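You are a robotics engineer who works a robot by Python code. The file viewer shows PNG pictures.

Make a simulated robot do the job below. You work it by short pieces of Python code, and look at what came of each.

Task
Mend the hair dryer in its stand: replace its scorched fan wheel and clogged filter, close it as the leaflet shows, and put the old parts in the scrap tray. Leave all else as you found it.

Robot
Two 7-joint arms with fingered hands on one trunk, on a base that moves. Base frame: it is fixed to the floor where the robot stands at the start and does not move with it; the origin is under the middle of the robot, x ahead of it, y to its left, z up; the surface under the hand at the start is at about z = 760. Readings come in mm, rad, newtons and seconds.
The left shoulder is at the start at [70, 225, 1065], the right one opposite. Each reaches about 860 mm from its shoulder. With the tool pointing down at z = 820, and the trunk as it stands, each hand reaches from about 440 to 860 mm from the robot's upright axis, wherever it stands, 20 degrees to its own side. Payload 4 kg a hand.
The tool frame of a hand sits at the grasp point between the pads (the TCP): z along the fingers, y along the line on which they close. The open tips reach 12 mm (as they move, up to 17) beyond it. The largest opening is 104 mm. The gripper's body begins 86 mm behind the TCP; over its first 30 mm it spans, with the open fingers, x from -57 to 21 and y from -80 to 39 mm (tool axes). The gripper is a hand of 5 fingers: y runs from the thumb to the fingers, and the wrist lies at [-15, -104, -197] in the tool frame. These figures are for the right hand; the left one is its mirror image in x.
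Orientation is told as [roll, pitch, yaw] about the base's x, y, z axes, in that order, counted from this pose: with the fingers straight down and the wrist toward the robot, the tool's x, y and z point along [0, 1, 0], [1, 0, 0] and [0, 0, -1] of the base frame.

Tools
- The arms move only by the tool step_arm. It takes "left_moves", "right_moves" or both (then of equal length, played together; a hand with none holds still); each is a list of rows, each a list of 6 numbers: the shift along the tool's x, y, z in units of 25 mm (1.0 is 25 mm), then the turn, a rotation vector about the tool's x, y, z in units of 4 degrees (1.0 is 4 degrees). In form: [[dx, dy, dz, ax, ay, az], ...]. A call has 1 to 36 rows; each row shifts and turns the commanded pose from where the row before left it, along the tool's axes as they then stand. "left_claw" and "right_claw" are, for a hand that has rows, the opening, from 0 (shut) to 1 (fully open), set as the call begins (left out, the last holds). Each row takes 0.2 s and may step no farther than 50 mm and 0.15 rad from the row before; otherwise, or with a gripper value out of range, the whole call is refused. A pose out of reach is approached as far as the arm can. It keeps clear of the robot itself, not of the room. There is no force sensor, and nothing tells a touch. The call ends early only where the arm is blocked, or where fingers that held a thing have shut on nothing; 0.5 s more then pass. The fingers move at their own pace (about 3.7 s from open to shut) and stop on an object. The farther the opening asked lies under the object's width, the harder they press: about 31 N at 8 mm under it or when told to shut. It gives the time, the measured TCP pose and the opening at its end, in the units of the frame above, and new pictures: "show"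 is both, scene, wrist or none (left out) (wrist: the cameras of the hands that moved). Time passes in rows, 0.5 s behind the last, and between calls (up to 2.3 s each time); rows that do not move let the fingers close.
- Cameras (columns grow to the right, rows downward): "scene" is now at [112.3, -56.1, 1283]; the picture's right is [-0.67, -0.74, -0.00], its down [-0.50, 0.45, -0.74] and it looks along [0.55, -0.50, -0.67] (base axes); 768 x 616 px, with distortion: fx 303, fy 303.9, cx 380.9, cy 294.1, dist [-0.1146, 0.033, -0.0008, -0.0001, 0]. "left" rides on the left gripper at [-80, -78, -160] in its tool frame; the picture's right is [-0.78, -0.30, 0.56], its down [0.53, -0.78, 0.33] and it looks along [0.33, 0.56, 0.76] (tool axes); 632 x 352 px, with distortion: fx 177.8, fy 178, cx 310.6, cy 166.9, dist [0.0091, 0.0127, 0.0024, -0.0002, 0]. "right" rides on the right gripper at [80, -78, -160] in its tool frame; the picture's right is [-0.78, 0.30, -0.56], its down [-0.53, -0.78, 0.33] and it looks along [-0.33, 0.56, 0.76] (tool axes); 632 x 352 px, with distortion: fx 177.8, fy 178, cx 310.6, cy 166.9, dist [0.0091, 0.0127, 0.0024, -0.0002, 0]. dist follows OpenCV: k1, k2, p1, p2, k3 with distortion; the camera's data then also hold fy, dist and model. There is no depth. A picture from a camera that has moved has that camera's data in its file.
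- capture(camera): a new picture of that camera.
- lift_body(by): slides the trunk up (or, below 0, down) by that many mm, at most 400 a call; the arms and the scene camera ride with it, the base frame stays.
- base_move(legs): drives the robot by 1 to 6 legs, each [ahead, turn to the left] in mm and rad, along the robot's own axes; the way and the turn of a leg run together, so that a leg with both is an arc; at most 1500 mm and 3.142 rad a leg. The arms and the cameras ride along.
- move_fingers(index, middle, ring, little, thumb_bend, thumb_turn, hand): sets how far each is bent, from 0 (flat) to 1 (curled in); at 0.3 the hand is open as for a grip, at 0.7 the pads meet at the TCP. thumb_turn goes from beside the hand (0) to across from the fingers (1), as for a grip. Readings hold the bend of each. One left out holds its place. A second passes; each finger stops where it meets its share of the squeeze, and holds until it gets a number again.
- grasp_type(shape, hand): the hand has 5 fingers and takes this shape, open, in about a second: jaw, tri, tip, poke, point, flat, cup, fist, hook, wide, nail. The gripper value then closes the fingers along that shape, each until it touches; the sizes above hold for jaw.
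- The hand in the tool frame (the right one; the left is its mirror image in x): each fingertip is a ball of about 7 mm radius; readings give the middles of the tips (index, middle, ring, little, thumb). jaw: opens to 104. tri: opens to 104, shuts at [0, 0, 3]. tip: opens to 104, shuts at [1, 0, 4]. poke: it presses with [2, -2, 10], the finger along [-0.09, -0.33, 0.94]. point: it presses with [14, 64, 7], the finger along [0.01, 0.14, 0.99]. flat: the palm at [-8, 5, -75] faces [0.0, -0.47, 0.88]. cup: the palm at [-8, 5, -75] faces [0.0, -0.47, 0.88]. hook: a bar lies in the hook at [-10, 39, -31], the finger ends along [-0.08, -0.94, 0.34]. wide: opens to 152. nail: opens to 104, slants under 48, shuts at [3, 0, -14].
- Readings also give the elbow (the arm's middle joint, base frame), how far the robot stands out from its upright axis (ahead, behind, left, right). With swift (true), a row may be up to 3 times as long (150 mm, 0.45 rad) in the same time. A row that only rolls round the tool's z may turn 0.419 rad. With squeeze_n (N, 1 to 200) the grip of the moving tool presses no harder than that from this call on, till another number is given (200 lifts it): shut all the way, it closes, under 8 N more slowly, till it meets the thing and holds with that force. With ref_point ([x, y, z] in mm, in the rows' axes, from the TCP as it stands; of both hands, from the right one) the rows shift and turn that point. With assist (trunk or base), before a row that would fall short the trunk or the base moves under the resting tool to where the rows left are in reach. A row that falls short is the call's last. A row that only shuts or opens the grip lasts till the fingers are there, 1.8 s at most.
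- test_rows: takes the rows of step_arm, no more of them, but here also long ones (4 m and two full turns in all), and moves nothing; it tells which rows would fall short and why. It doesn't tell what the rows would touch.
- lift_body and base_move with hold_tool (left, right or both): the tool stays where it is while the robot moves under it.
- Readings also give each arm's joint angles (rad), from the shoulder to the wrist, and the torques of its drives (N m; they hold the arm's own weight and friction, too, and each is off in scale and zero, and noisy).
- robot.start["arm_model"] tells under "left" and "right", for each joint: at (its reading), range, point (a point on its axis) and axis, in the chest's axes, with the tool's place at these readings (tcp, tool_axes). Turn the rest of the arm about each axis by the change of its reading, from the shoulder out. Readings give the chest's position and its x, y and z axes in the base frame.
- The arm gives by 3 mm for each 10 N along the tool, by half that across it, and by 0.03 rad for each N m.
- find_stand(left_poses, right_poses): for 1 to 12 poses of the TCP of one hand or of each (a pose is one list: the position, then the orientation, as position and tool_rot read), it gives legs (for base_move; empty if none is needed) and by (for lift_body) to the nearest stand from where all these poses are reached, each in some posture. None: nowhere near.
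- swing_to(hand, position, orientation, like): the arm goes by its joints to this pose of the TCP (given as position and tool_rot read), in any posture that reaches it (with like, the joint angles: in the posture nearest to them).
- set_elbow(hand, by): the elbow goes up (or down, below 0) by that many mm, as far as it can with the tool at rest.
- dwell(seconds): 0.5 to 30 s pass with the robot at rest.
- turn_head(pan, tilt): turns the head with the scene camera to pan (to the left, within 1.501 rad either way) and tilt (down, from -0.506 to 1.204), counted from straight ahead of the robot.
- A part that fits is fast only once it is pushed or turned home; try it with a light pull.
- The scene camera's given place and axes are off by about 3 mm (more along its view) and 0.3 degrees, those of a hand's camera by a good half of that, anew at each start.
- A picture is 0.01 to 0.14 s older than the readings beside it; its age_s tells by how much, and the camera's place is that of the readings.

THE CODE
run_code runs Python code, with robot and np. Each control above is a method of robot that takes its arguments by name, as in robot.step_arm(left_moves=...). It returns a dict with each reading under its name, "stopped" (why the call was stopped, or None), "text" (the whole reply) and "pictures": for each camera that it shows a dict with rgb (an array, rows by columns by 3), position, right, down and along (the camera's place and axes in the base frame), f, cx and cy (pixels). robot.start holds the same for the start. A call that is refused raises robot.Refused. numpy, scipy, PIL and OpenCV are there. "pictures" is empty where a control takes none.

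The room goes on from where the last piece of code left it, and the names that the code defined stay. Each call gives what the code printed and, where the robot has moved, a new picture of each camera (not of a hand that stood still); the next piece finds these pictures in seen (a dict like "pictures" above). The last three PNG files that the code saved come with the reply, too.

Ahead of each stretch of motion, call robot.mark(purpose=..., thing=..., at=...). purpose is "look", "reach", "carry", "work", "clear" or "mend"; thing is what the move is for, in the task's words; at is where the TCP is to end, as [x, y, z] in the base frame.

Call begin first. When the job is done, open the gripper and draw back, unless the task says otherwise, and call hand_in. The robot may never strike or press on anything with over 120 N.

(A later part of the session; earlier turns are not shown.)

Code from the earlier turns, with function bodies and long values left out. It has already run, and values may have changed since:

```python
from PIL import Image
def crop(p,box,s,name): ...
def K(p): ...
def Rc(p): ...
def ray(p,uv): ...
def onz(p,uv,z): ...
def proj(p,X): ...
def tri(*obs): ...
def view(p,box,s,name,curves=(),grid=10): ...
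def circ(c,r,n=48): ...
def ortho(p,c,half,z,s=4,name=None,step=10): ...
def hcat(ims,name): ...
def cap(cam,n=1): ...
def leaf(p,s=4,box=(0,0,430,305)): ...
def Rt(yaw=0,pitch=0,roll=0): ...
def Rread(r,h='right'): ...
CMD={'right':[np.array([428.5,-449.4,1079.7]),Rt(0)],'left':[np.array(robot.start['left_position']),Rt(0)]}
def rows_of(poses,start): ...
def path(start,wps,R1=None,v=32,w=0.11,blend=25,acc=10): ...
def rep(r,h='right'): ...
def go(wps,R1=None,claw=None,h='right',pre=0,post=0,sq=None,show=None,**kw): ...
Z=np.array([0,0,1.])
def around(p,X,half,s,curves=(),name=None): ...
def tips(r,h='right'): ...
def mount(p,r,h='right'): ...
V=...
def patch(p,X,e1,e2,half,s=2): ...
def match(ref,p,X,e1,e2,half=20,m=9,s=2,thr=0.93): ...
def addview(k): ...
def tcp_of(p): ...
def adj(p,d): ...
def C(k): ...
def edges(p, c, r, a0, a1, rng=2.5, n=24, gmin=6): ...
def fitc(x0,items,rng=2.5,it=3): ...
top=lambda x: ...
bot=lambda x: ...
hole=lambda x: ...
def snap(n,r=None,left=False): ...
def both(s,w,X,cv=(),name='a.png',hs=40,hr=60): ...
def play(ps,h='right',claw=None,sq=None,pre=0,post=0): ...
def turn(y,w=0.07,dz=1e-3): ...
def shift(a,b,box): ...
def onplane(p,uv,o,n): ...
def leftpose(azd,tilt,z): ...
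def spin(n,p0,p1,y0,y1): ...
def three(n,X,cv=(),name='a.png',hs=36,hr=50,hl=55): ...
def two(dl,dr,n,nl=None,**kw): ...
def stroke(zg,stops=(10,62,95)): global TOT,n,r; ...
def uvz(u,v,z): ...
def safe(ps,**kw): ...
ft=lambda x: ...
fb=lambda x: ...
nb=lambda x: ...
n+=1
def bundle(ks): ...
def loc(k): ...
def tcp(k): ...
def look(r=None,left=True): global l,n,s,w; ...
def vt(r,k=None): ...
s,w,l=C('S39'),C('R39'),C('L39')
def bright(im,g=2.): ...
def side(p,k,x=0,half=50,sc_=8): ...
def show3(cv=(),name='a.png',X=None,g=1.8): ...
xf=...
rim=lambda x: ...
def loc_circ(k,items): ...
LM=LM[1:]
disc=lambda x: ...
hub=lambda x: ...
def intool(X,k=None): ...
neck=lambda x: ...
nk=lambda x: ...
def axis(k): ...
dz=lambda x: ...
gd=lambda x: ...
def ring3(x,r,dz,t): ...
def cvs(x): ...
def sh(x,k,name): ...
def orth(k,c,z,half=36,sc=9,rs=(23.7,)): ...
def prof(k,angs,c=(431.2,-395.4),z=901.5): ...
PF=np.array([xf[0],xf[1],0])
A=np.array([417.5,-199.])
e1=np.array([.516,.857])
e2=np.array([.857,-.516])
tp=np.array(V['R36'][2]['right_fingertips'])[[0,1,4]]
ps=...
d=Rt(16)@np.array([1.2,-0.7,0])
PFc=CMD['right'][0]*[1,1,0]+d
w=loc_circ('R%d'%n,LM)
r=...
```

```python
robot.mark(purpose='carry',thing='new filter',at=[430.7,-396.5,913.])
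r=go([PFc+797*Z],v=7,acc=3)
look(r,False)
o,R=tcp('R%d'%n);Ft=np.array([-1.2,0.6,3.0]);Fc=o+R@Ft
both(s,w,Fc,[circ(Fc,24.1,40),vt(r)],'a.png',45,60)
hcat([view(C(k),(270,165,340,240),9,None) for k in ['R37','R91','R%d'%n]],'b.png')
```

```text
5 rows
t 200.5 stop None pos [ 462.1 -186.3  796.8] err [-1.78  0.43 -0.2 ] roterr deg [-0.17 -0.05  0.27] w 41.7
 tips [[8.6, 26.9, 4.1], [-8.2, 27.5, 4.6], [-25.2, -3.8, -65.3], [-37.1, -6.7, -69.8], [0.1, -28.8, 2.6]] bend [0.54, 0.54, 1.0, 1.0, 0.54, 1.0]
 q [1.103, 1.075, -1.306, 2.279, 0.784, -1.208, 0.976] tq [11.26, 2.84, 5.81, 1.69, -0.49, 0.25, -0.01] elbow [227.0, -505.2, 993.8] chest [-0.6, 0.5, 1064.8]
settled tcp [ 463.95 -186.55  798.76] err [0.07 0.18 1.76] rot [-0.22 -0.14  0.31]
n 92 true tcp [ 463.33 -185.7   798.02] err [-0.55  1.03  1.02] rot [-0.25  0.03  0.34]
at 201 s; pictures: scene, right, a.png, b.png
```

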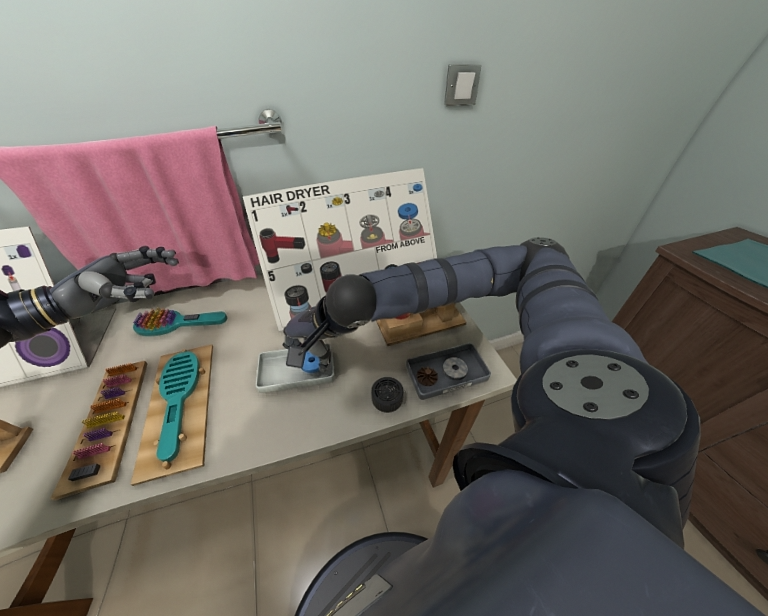

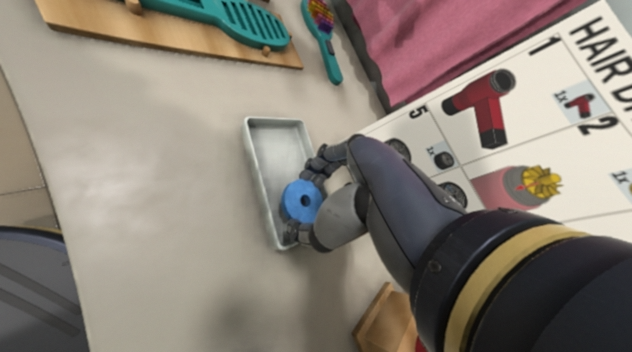

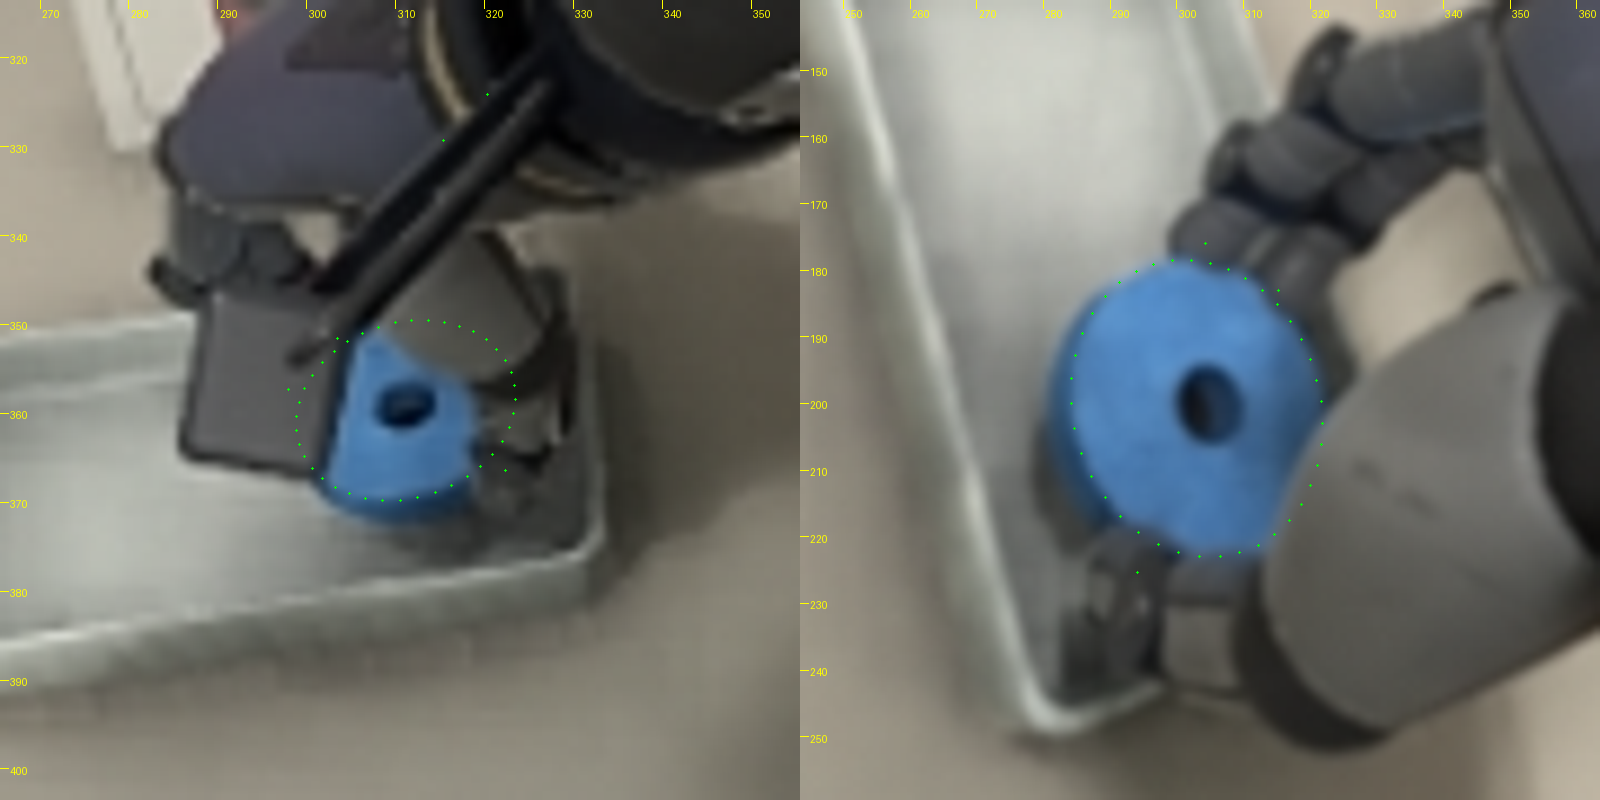

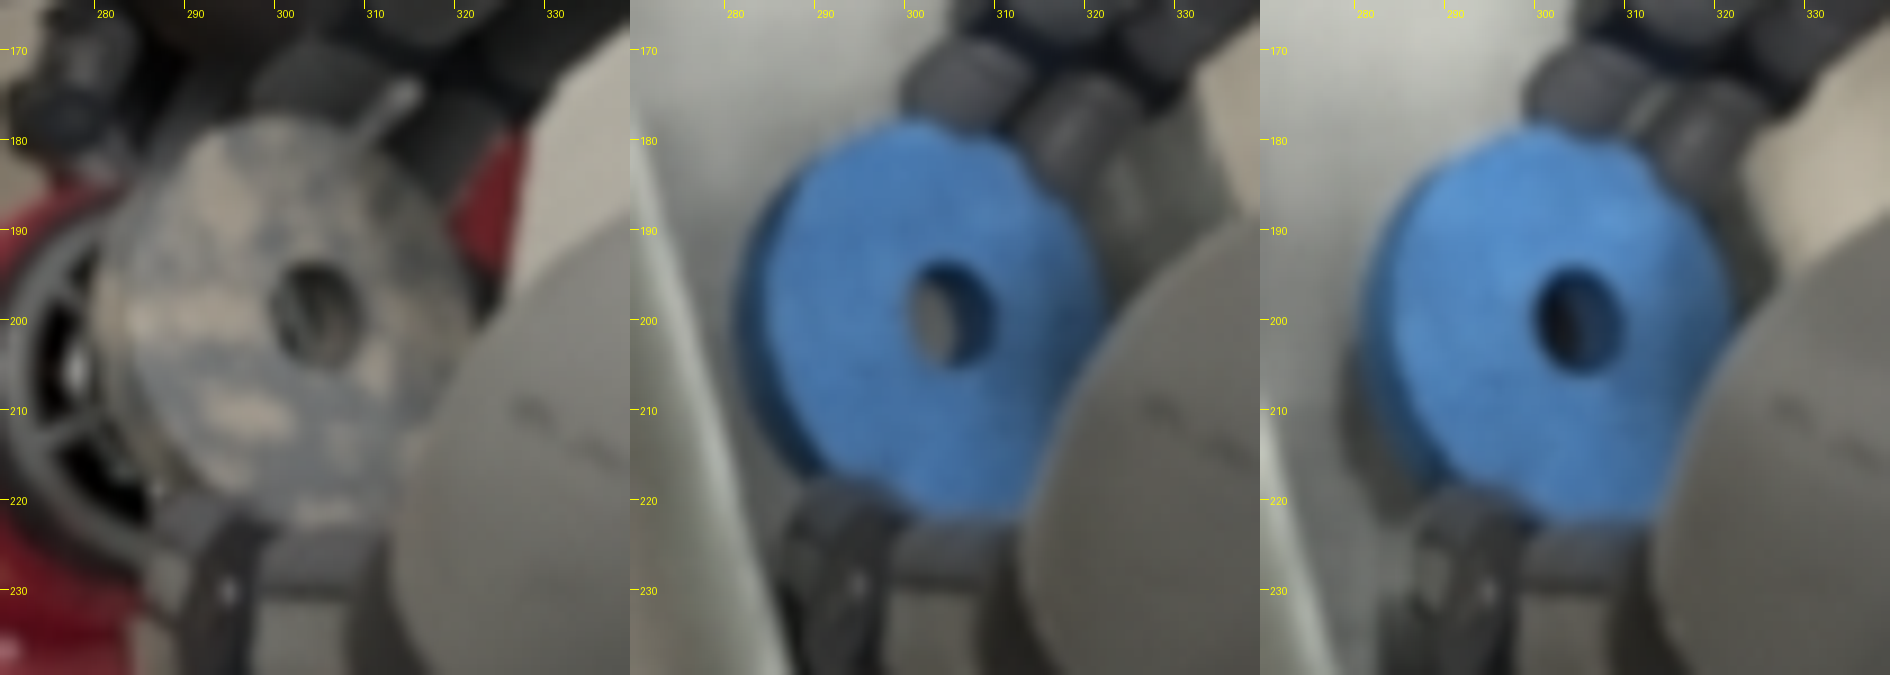

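```python
T=np.array([428.9,-396.7,932.])
ps=path(CMD['right'],[PFc+850*Z,np.array([442,-300,948.]),T+19*Z,T],Rt(45),v=30,w=0.11,blend=30,acc=7)
r=safe(ps)
look(r)
o,R=tcp('R%d'%n);Fc=o+R@Ft;print(Fc)
xF=fitc(np.r_[Fc,24.1,6.5],[(s,top,-60,60),(s,hole,0,360),(w,top,60,200),(w,hole,0,360)],rng=2)
a=axis(n)
show3([circ(xF[:3],24.1,40),circ(xF[:3],6.5,12),circ(np.array([430.9,-395.9,901.5]),23.7,40)],'a.png',X=np.array([431,-396,915.]),g=1.3)
```

```text
14 rows
t 203.7 stop None pos [ 428.5 -396.7  931.9] err [-0.4  0.  -0.1] roterr deg [ 0.08  0.32 -0.02] w 41.7
 tips [[8.6, 26.9, 4.1], [-8.2, 27.5, 4.6], [-25.2, -3.8, -65.3], [-37.1, -6.7, -69.8], [0.1, -28.8, 2.6]] bend [0.54, 0.54, 1.0, 1.0, 0.55, 1.0]
 q [1.276, 1.637, -1.086, 1.936, 1.963, -1.171, -0.51] tq [5.89, 4.22, 6.48, -0.18, 0.2, 0.68, 0.08] elbow [72.7, -555.7, 1073.5] chest [-0.6, 0.3, 1064.7]
settled tcp [ 429.12 -396.59  932.91] err [0.22 0.11 0.91] rot [ 0.12  0.25 -0.02]
n 93 true tcp [ 429.53 -395.96  932.72] err [0.63 0.74 0.72] rot [ 0.23  0.22 -0.01]
[ 430.79 -396.38  929.72]
fit [ 431.15 -397.11  929.85   24.35    6.34] [(23, -0.15, 0.21), (24, -0.02, 0.19), (20, 0.22, 0.49), (24, 0.06, 0.36)]
fit [ 430.49 -396.08] [(24, -0.1, 0.23)]
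fit [ 430.44 -395.19] [(22, 0.06, 0.45)]
at 204 s; pictures: scene, right, a.png
```

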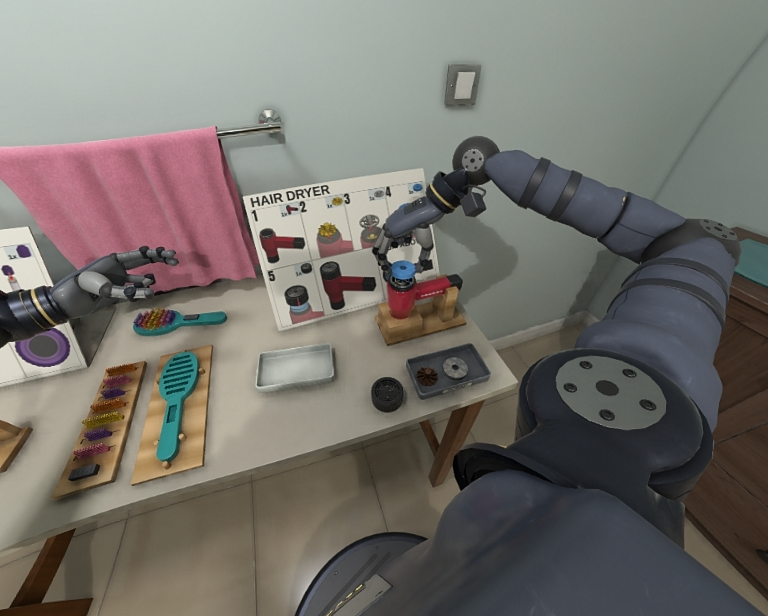

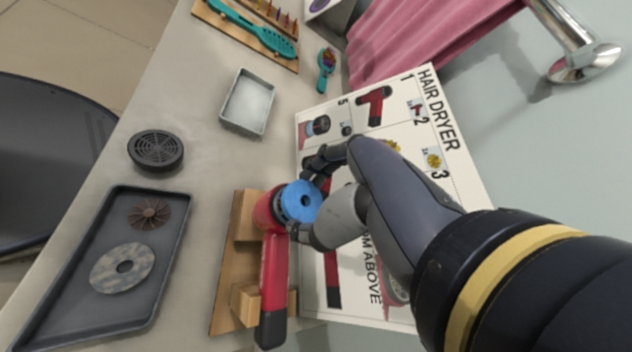

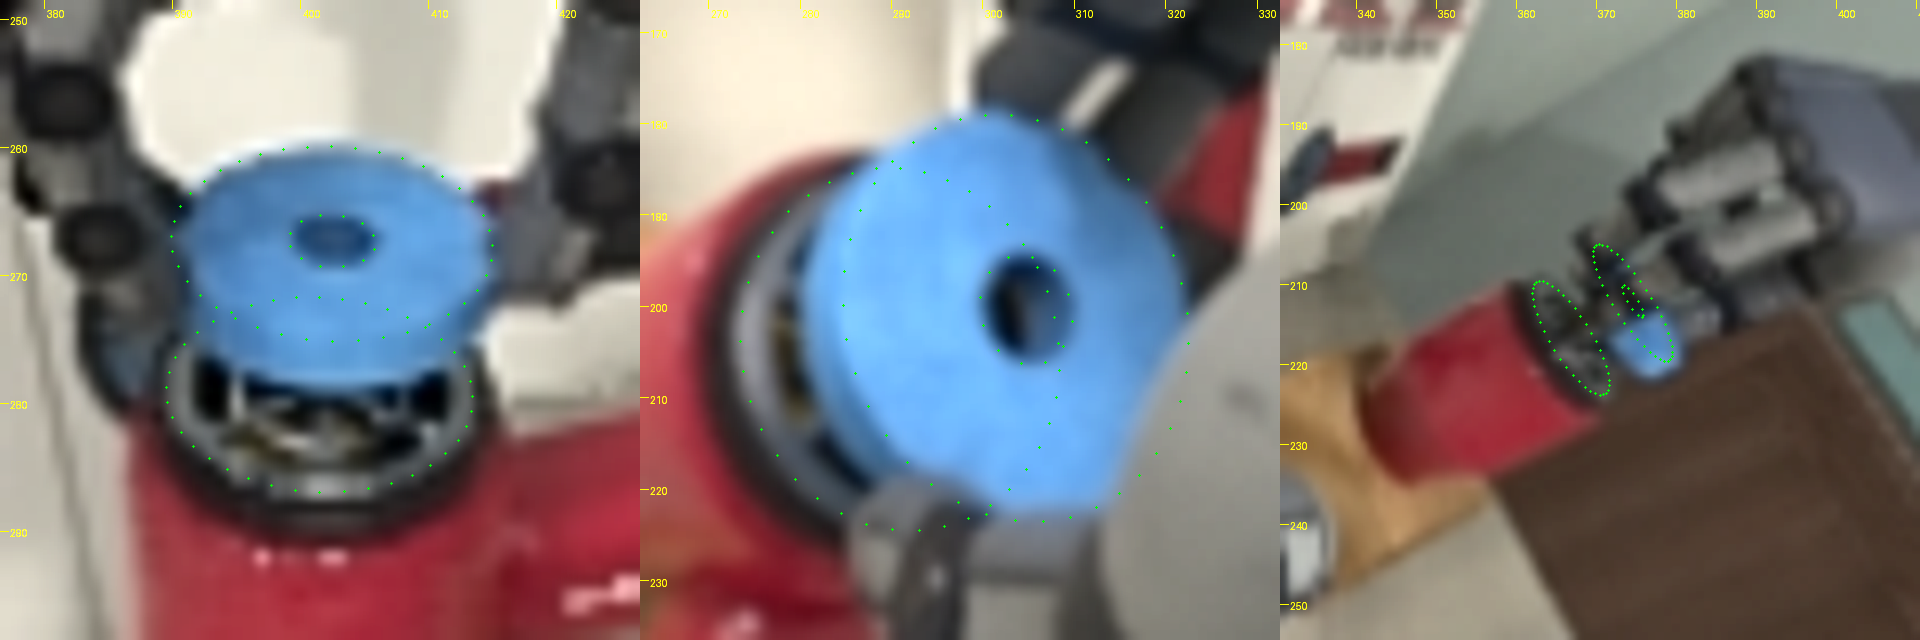

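```python
gg=lambda x:((x[0],x[1],901.5),23.73)
for k,a0,a1 in [('S39',100,260),('R39',110,250),('S88',100,260),('R88',110,220),('S93',100,260),('R93',120,220)]:
    print(k,end=' ');fitc([430.7,-396],[(C(k),gg,a0,a1)],rng=1.2)
G2=np.array([430.5,-396.3,901.5])
cv=cvs(np.r_[G2,0,0])
hcat([around(C('S88'),G2,18,18,cv),around(C('R88'),G2,27,12,cv),around(C('S93'),G2,18,18,cv)],'a.png');bright(Image.open('a.png'),1.6).save('a.png')
```

```text
S39 fit [ 431.1 -395.3] [(24, -0.02, 0.2)]
R39 fit [ 431.63 -395.95] [(24, -0.03, 0.2)]
S88 fit [ 429.99 -395.08] [(23, -0.01, 0.18)]
R88 fit [ 430.33 -396.71] [(24, -0.03, 0.31)]
S93 fit [ 429.91 -395.14] [(24, -0.02, 0.24)]
R93 fit [ 430.3 -396.3] [(24, -0.04, 0.21)]
at 204 s; pictures: a.png
```

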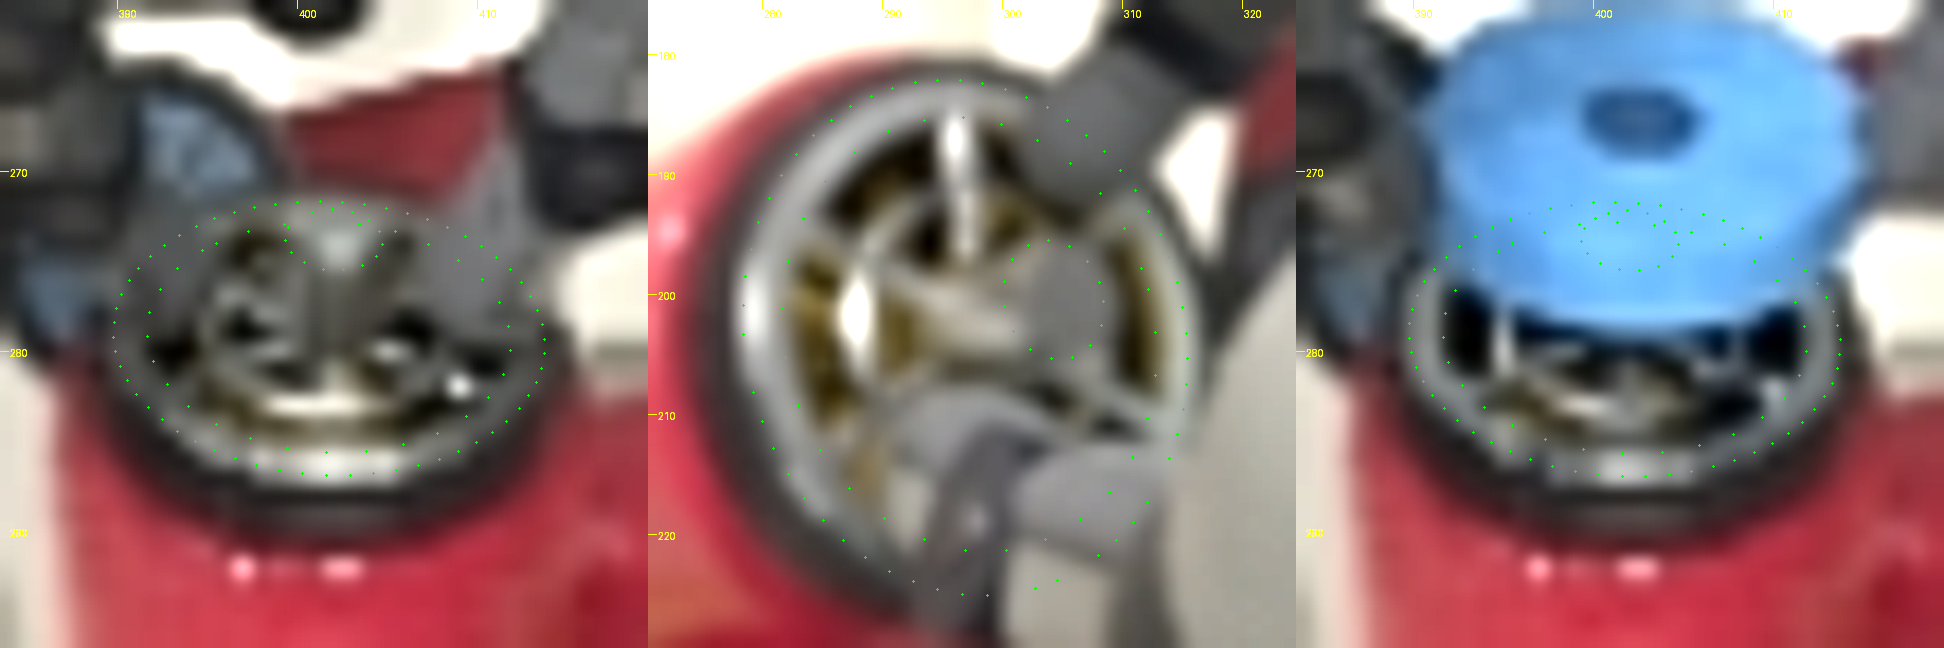

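```python
T=np.array([428.4,-396.2,0])
r=go([T+928.5*Z,T+921*Z],v=3,acc=2,blend=1)
look(r)
o,R=tcp('R%d'%n);Fc=o+R@Ft;print(Fc)
show3([circ(Fc,24.1,40),circ(Fc,6.5,12),circ(G2,23.7,40)],'a.png',X=np.array([431,-396,912.]),g=1.3)
print(shift(C('R93'),w,(288,185,315,215)))
```

```text
5 rows
t 205.0 stop None pos [ 428.3 -396.5  921.9] err [-0.1 -0.3  0.9] roterr deg [ 0.08  0.24 -0.08] w 41.7
 tips [[8.6, 26.9, 4.1], [-8.2, 27.5, 4.6], [-25.2, -3.8, -65.3], [-37.1, -6.7, -69.8], [1.4, -28.6, 2.6]] bend [0.54, 0.54, 1.0, 1.0, 0.55, 1.0]
 q [1.258, 1.642, -1.103, 1.943, 1.958, -1.138, -0.52] tq [5.31, 4.28, 6.08, -0.43, 0.3, 0.67, 0.0] elbow [67.5, -554.2, 1075.6] chest [-0.6, 0.4, 1064.7]
settled tcp [ 429.75 -396.54  922.46] err [ 1.35 -0.34  1.46] rot [ 0.16  0.27 -0.06]
n 94 true tcp [ 429.85 -395.54  922.83] err [1.45 0.66 1.83] rot [0.19 0.23 0.01]
[ 431.11 -395.95  919.82]
Traceback (most recent call last):
  File "code103", line 6, in <module>
    print(shift(C('R93'),w,(288,185,315,215)))
          ~~~~~^^^^^^^^^^^^^^^^^^^^^^^^^^^^^^
  File "code18", line 5, in shift
    x0,y0,x1,y1=box;A=V[a][1]['rgb'].astype(np.float32);Bm=V[b][1]['rgb'].astype(np.float32)
                      ~^^^
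TypeError: unhashable type: 'dict'
at 205 s; pictures: scene, right, a.png
```

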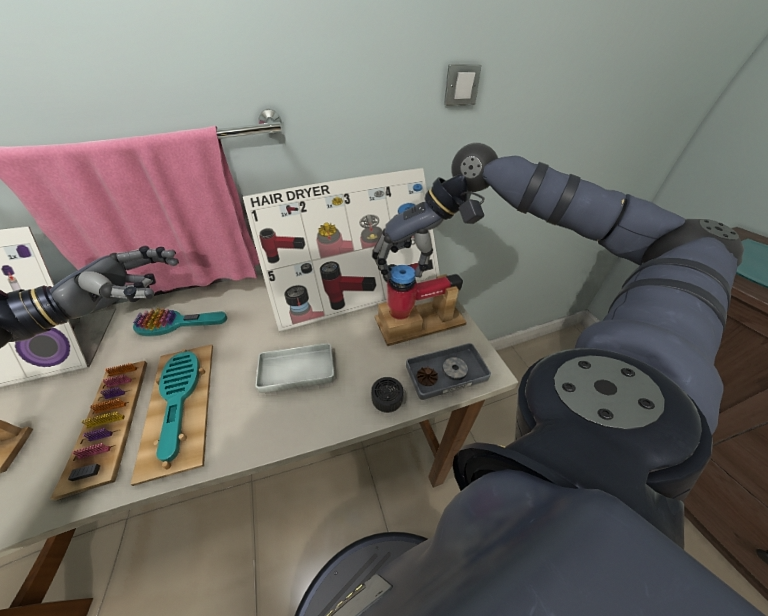

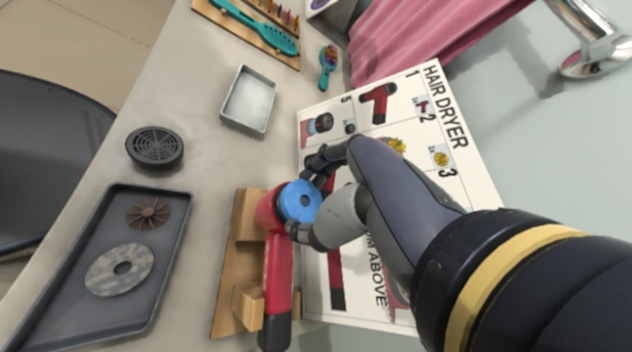

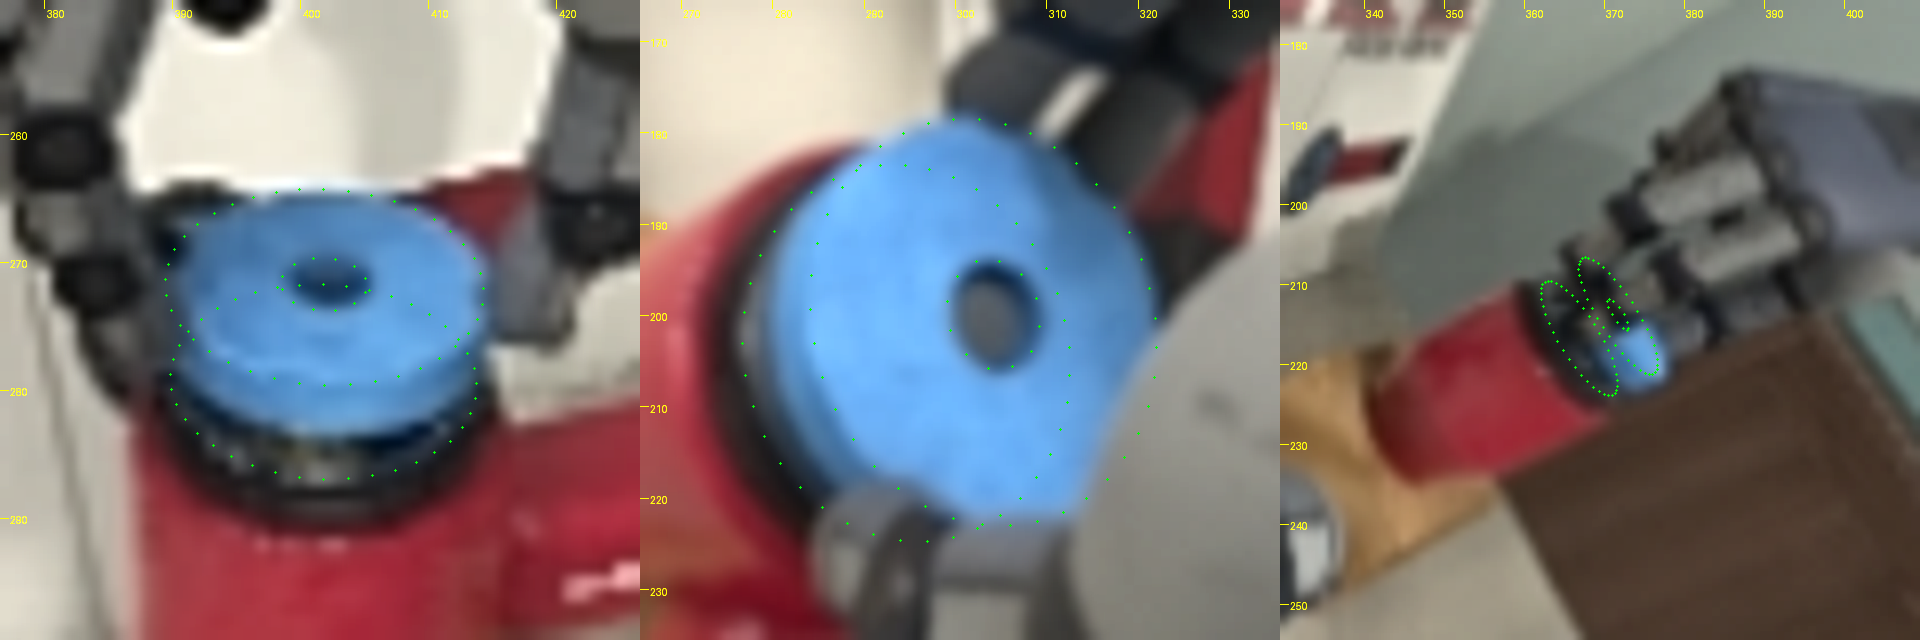

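```python
T=np.array([428.1,-396.1,0])
r=go([T+911.8*Z],v=3,acc=2)
look(r)
o,R=tcp('R%d'%n);Fc=o+R@Ft;print(Fc)
print(shift('R94','R%d'%n,(281,185,297,215)))
xF=fitc(np.r_[Fc,24.1,902],[(s,top,-50,50),(s,bot,130,230),(w,top,60,200),(w,bot,130,200)],rng=2)
show3([circ(xF[:3],24.1,40),circ(G2+13.2*Z,5.25,12),circ(G2,23.7,40)],'a.png',X=np.array([431,-396,910.]),g=1.3)
hcat([view(C(k),(265,172,325,232),8,None) for k in ['R36','R%d'%n]]+[view(C(k),(380,255,425,300),480/45,None) for k in ['S36','S%d'%n]],'b.png')
```

```text
4 rows
t 206.0 stop None pos [ 427.9 -395.9  914.1] err [-0.2  0.2  2.3] roterr deg [ 0.08  0.08 -0.08] w 41.6
 tips [[8.6, 26.9, 4.1], [-8.2, 27.5, 4.6], [-25.2, -3.8, -65.3], [-37.1, -6.7, -69.8], [0.4, -29.6, 3.0]] bend [0.54, 0.54, 1.0, 1.0, 0.55, 1.0]
 q [1.243, 1.648, -1.117, 1.948, 1.955, -1.11, -0.531] tq [4.46, 4.42, 5.08, 0.44, 0.18, 0.33, 0.0] elbow [65.0, -554.9, 1074.5] chest [-0.9, 0.8, 1064.7]
settled tcp [ 430.05 -393.96  915.16] err [1.95 2.14 3.36] rot [0.21 0.17 0.02]
n 95 true tcp [ 429.83 -395.08  914.15] err [1.73 1.02 2.35] rot [ 0.19  0.2  -0.03]
[ 431.09 -395.49  911.15]
[ 0.43 -0.02]
fit [ 430.38 -395.68  911.85   24.16  902.08] [(22, 0.01, 0.92), (24, 0.02, 0.1), (19, 0.07, 0.57), (24, -0.11, 0.11)]
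at 206 s; pictures: scene, right, a.png, b.png
```

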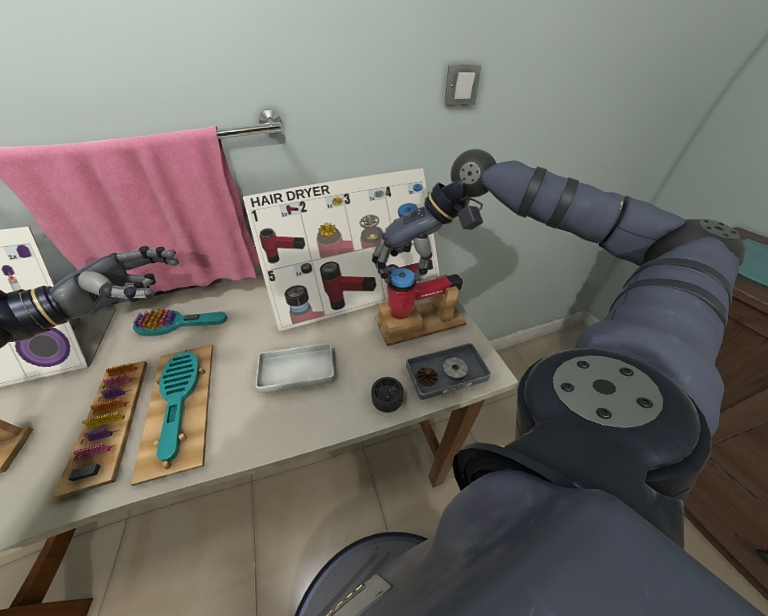

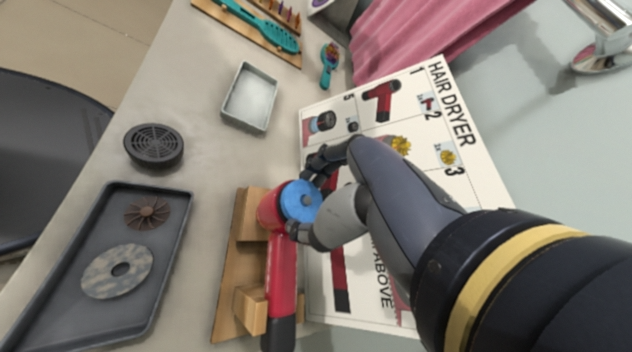

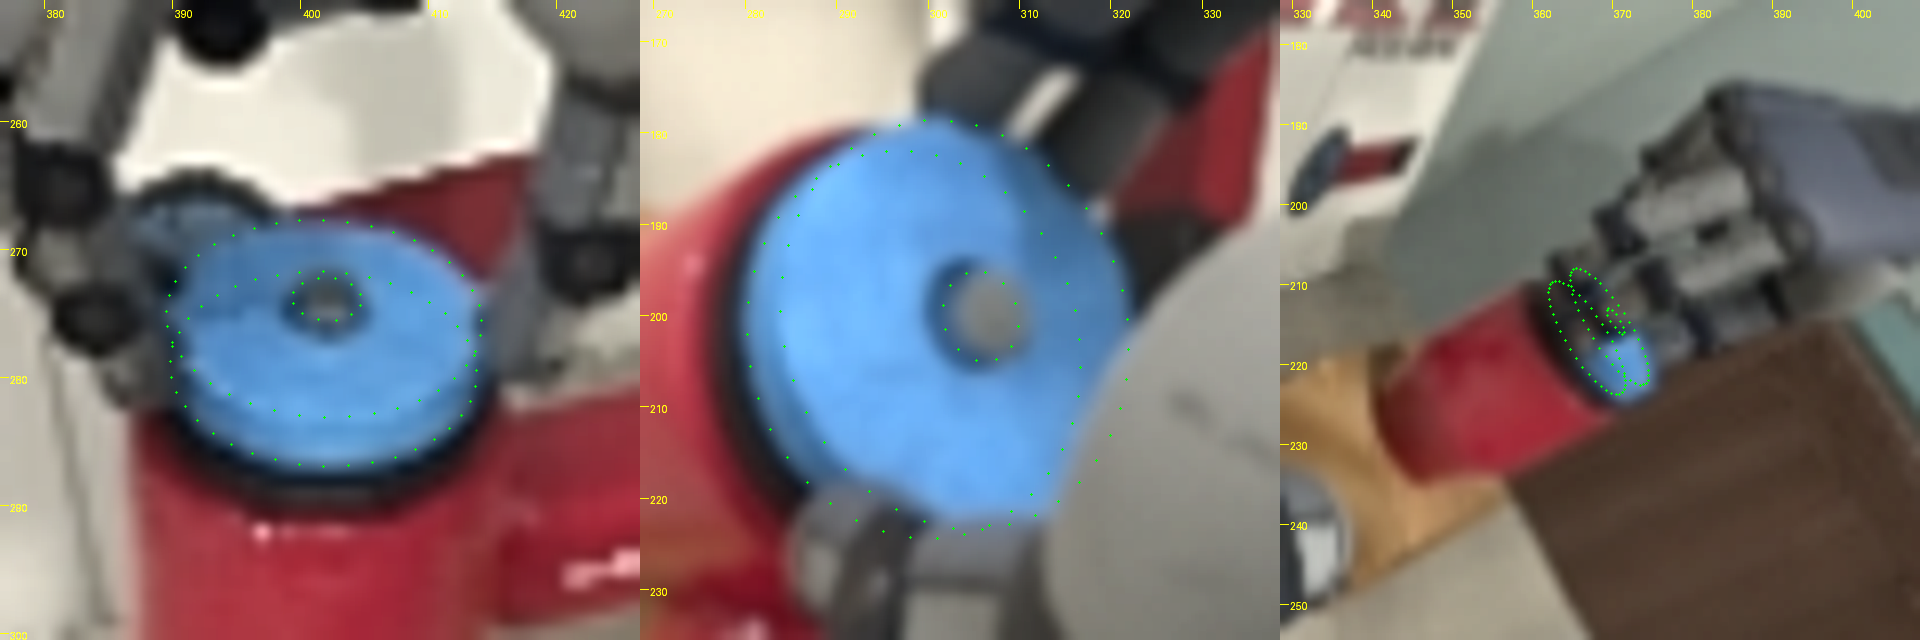

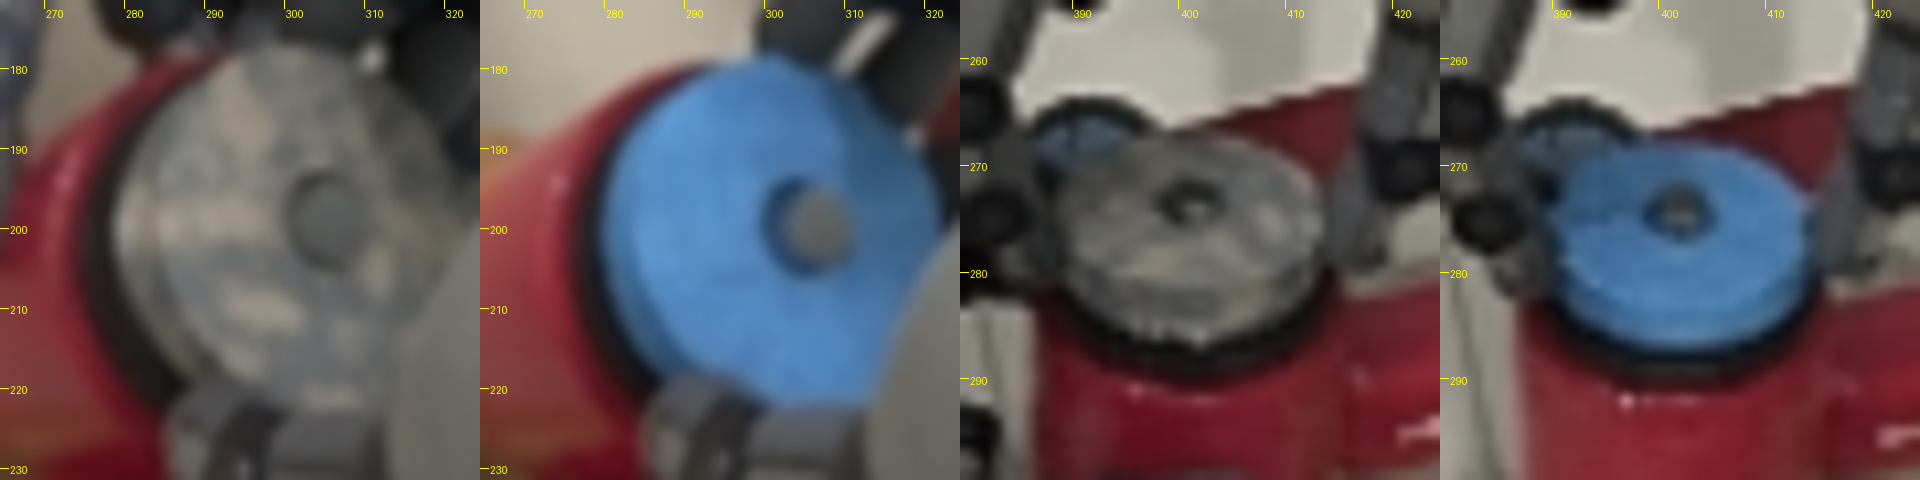

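```python
xcap=fitc([318.5,-256,785,29.4,760],[(s,top,-80,80),(s,bot,100,260),(w,top,-80,80),(w,bot,100,260)],rng=2)
robot.mark(purpose='clear',thing='new filter',at=[428.,-396.,950.])
r=go([T+913.2*Z],claw=0.66,v=.6,acc=.6,post=2)
robot.mark(purpose='reach',thing='cap',at=[318.5,-257.,774.])
PCc=np.array([xcap[0]-0.2,xcap[1]-1.3,0])
ps=path(CMD['right'],[T+946*Z,uvz(425,-178,940),PCc+830*Z,PCc+802*Z],Rt(62),v=32,w=0.11,blend=25,acc=8)
r=safe(ps)
look(r)
xcap2=fitc(xcap,[(w,top,-60,60),(w,bot,100,260),(s,bot,120,240)],rng=2)
print(intool(xcap[:3]),intool(xcap2[:3]))
both(s,w,xcap[:3],[circ(xcap[:3],xcap[3],40),circ(np.r_[xcap[:2],xcap[4]],xcap[3],40),vt(r)],'a.png',45,60)
show3([circ(G2+9.2*Z,24.1,40),circ(G2+13.2*Z,5.25,12)],'b.png',X=np.array([431,-396,905.]),g=1.3)
```

```text
fit [ 320.17 -254.87  785.75   29.43  758.39] [(24, -0.18, 0.1), (24, -0.13, 0.14), (24, 0.18, 0.1), (24, 0.12, 0.42)]
5 rows
t 207.9 stop None pos [ 427.8 -395.6  914.8] err [-0.3  0.5  1.6] roterr deg [ 0.16  0.16 -0.08] w 69.5
 tips [[9.2, 40.8, 4.0], [-7.8, 41.1, 3.6], [-24.9, -6.4, -56.1], [-36.1, -8.0, -62.3], [-0.5, -43.1, 2.4]] bend [0.44, 0.44, 0.95, 0.96, 0.43, 0.99]
 q [1.243, 1.649, -1.117, 1.951, 1.955, -1.11, -0.529] tq [5.87, 4.28, 6.42, -0.18, 0.3, 0.58, 0.07] elbow [63.2, -553.1, 1075.7] chest [-0.6, 0.4, 1064.7]
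13 rows
t 210.9 stop None pos [ 320.1 -255.5  802.9] err [0.13 0.67 0.9 ] roterr deg [0.   0.   0.17] w 69.5
 tips [[9.2, 40.8, 4.0], [-7.8, 41.1, 3.6], [-24.9, -6.4, -56.1], [-36.1, -8.0, -62.3], [-0.5, -43.1, 2.4]] bend [0.44, 0.44, 0.95, 0.96, 0.43, 0.99]
 q [1.093, 1.674, -1.395, 2.438, 1.634, -0.737, -0.435] tq [3.39, 5.03, 4.94, 1.67, 0.29, 0.7, 0.01] elbow [58.9, -554.6, 1076.2] chest [-0.6, 0.4, 1064.2]
settled tcp [ 321.19 -254.88  803.98] err [1.22 1.29 1.98] rot [0.02 0.18 0.15]
n 96 true tcp [ 321.15 -254.62  804.15] err [1.18 1.55 2.15] rot [-0.01  0.16  0.2 ]
fit [ 320.25 -254.28  787.22   28.61  758.67] [(24, 0.02, 0.13), (22, -0.15, 0.32), (24, 0.09, 0.16)]
[ 0.71 -0.65 18.4 ] [ 0.92 -0.1  16.93]
at 211 s; pictures: scene, right, a.png, b.png
```

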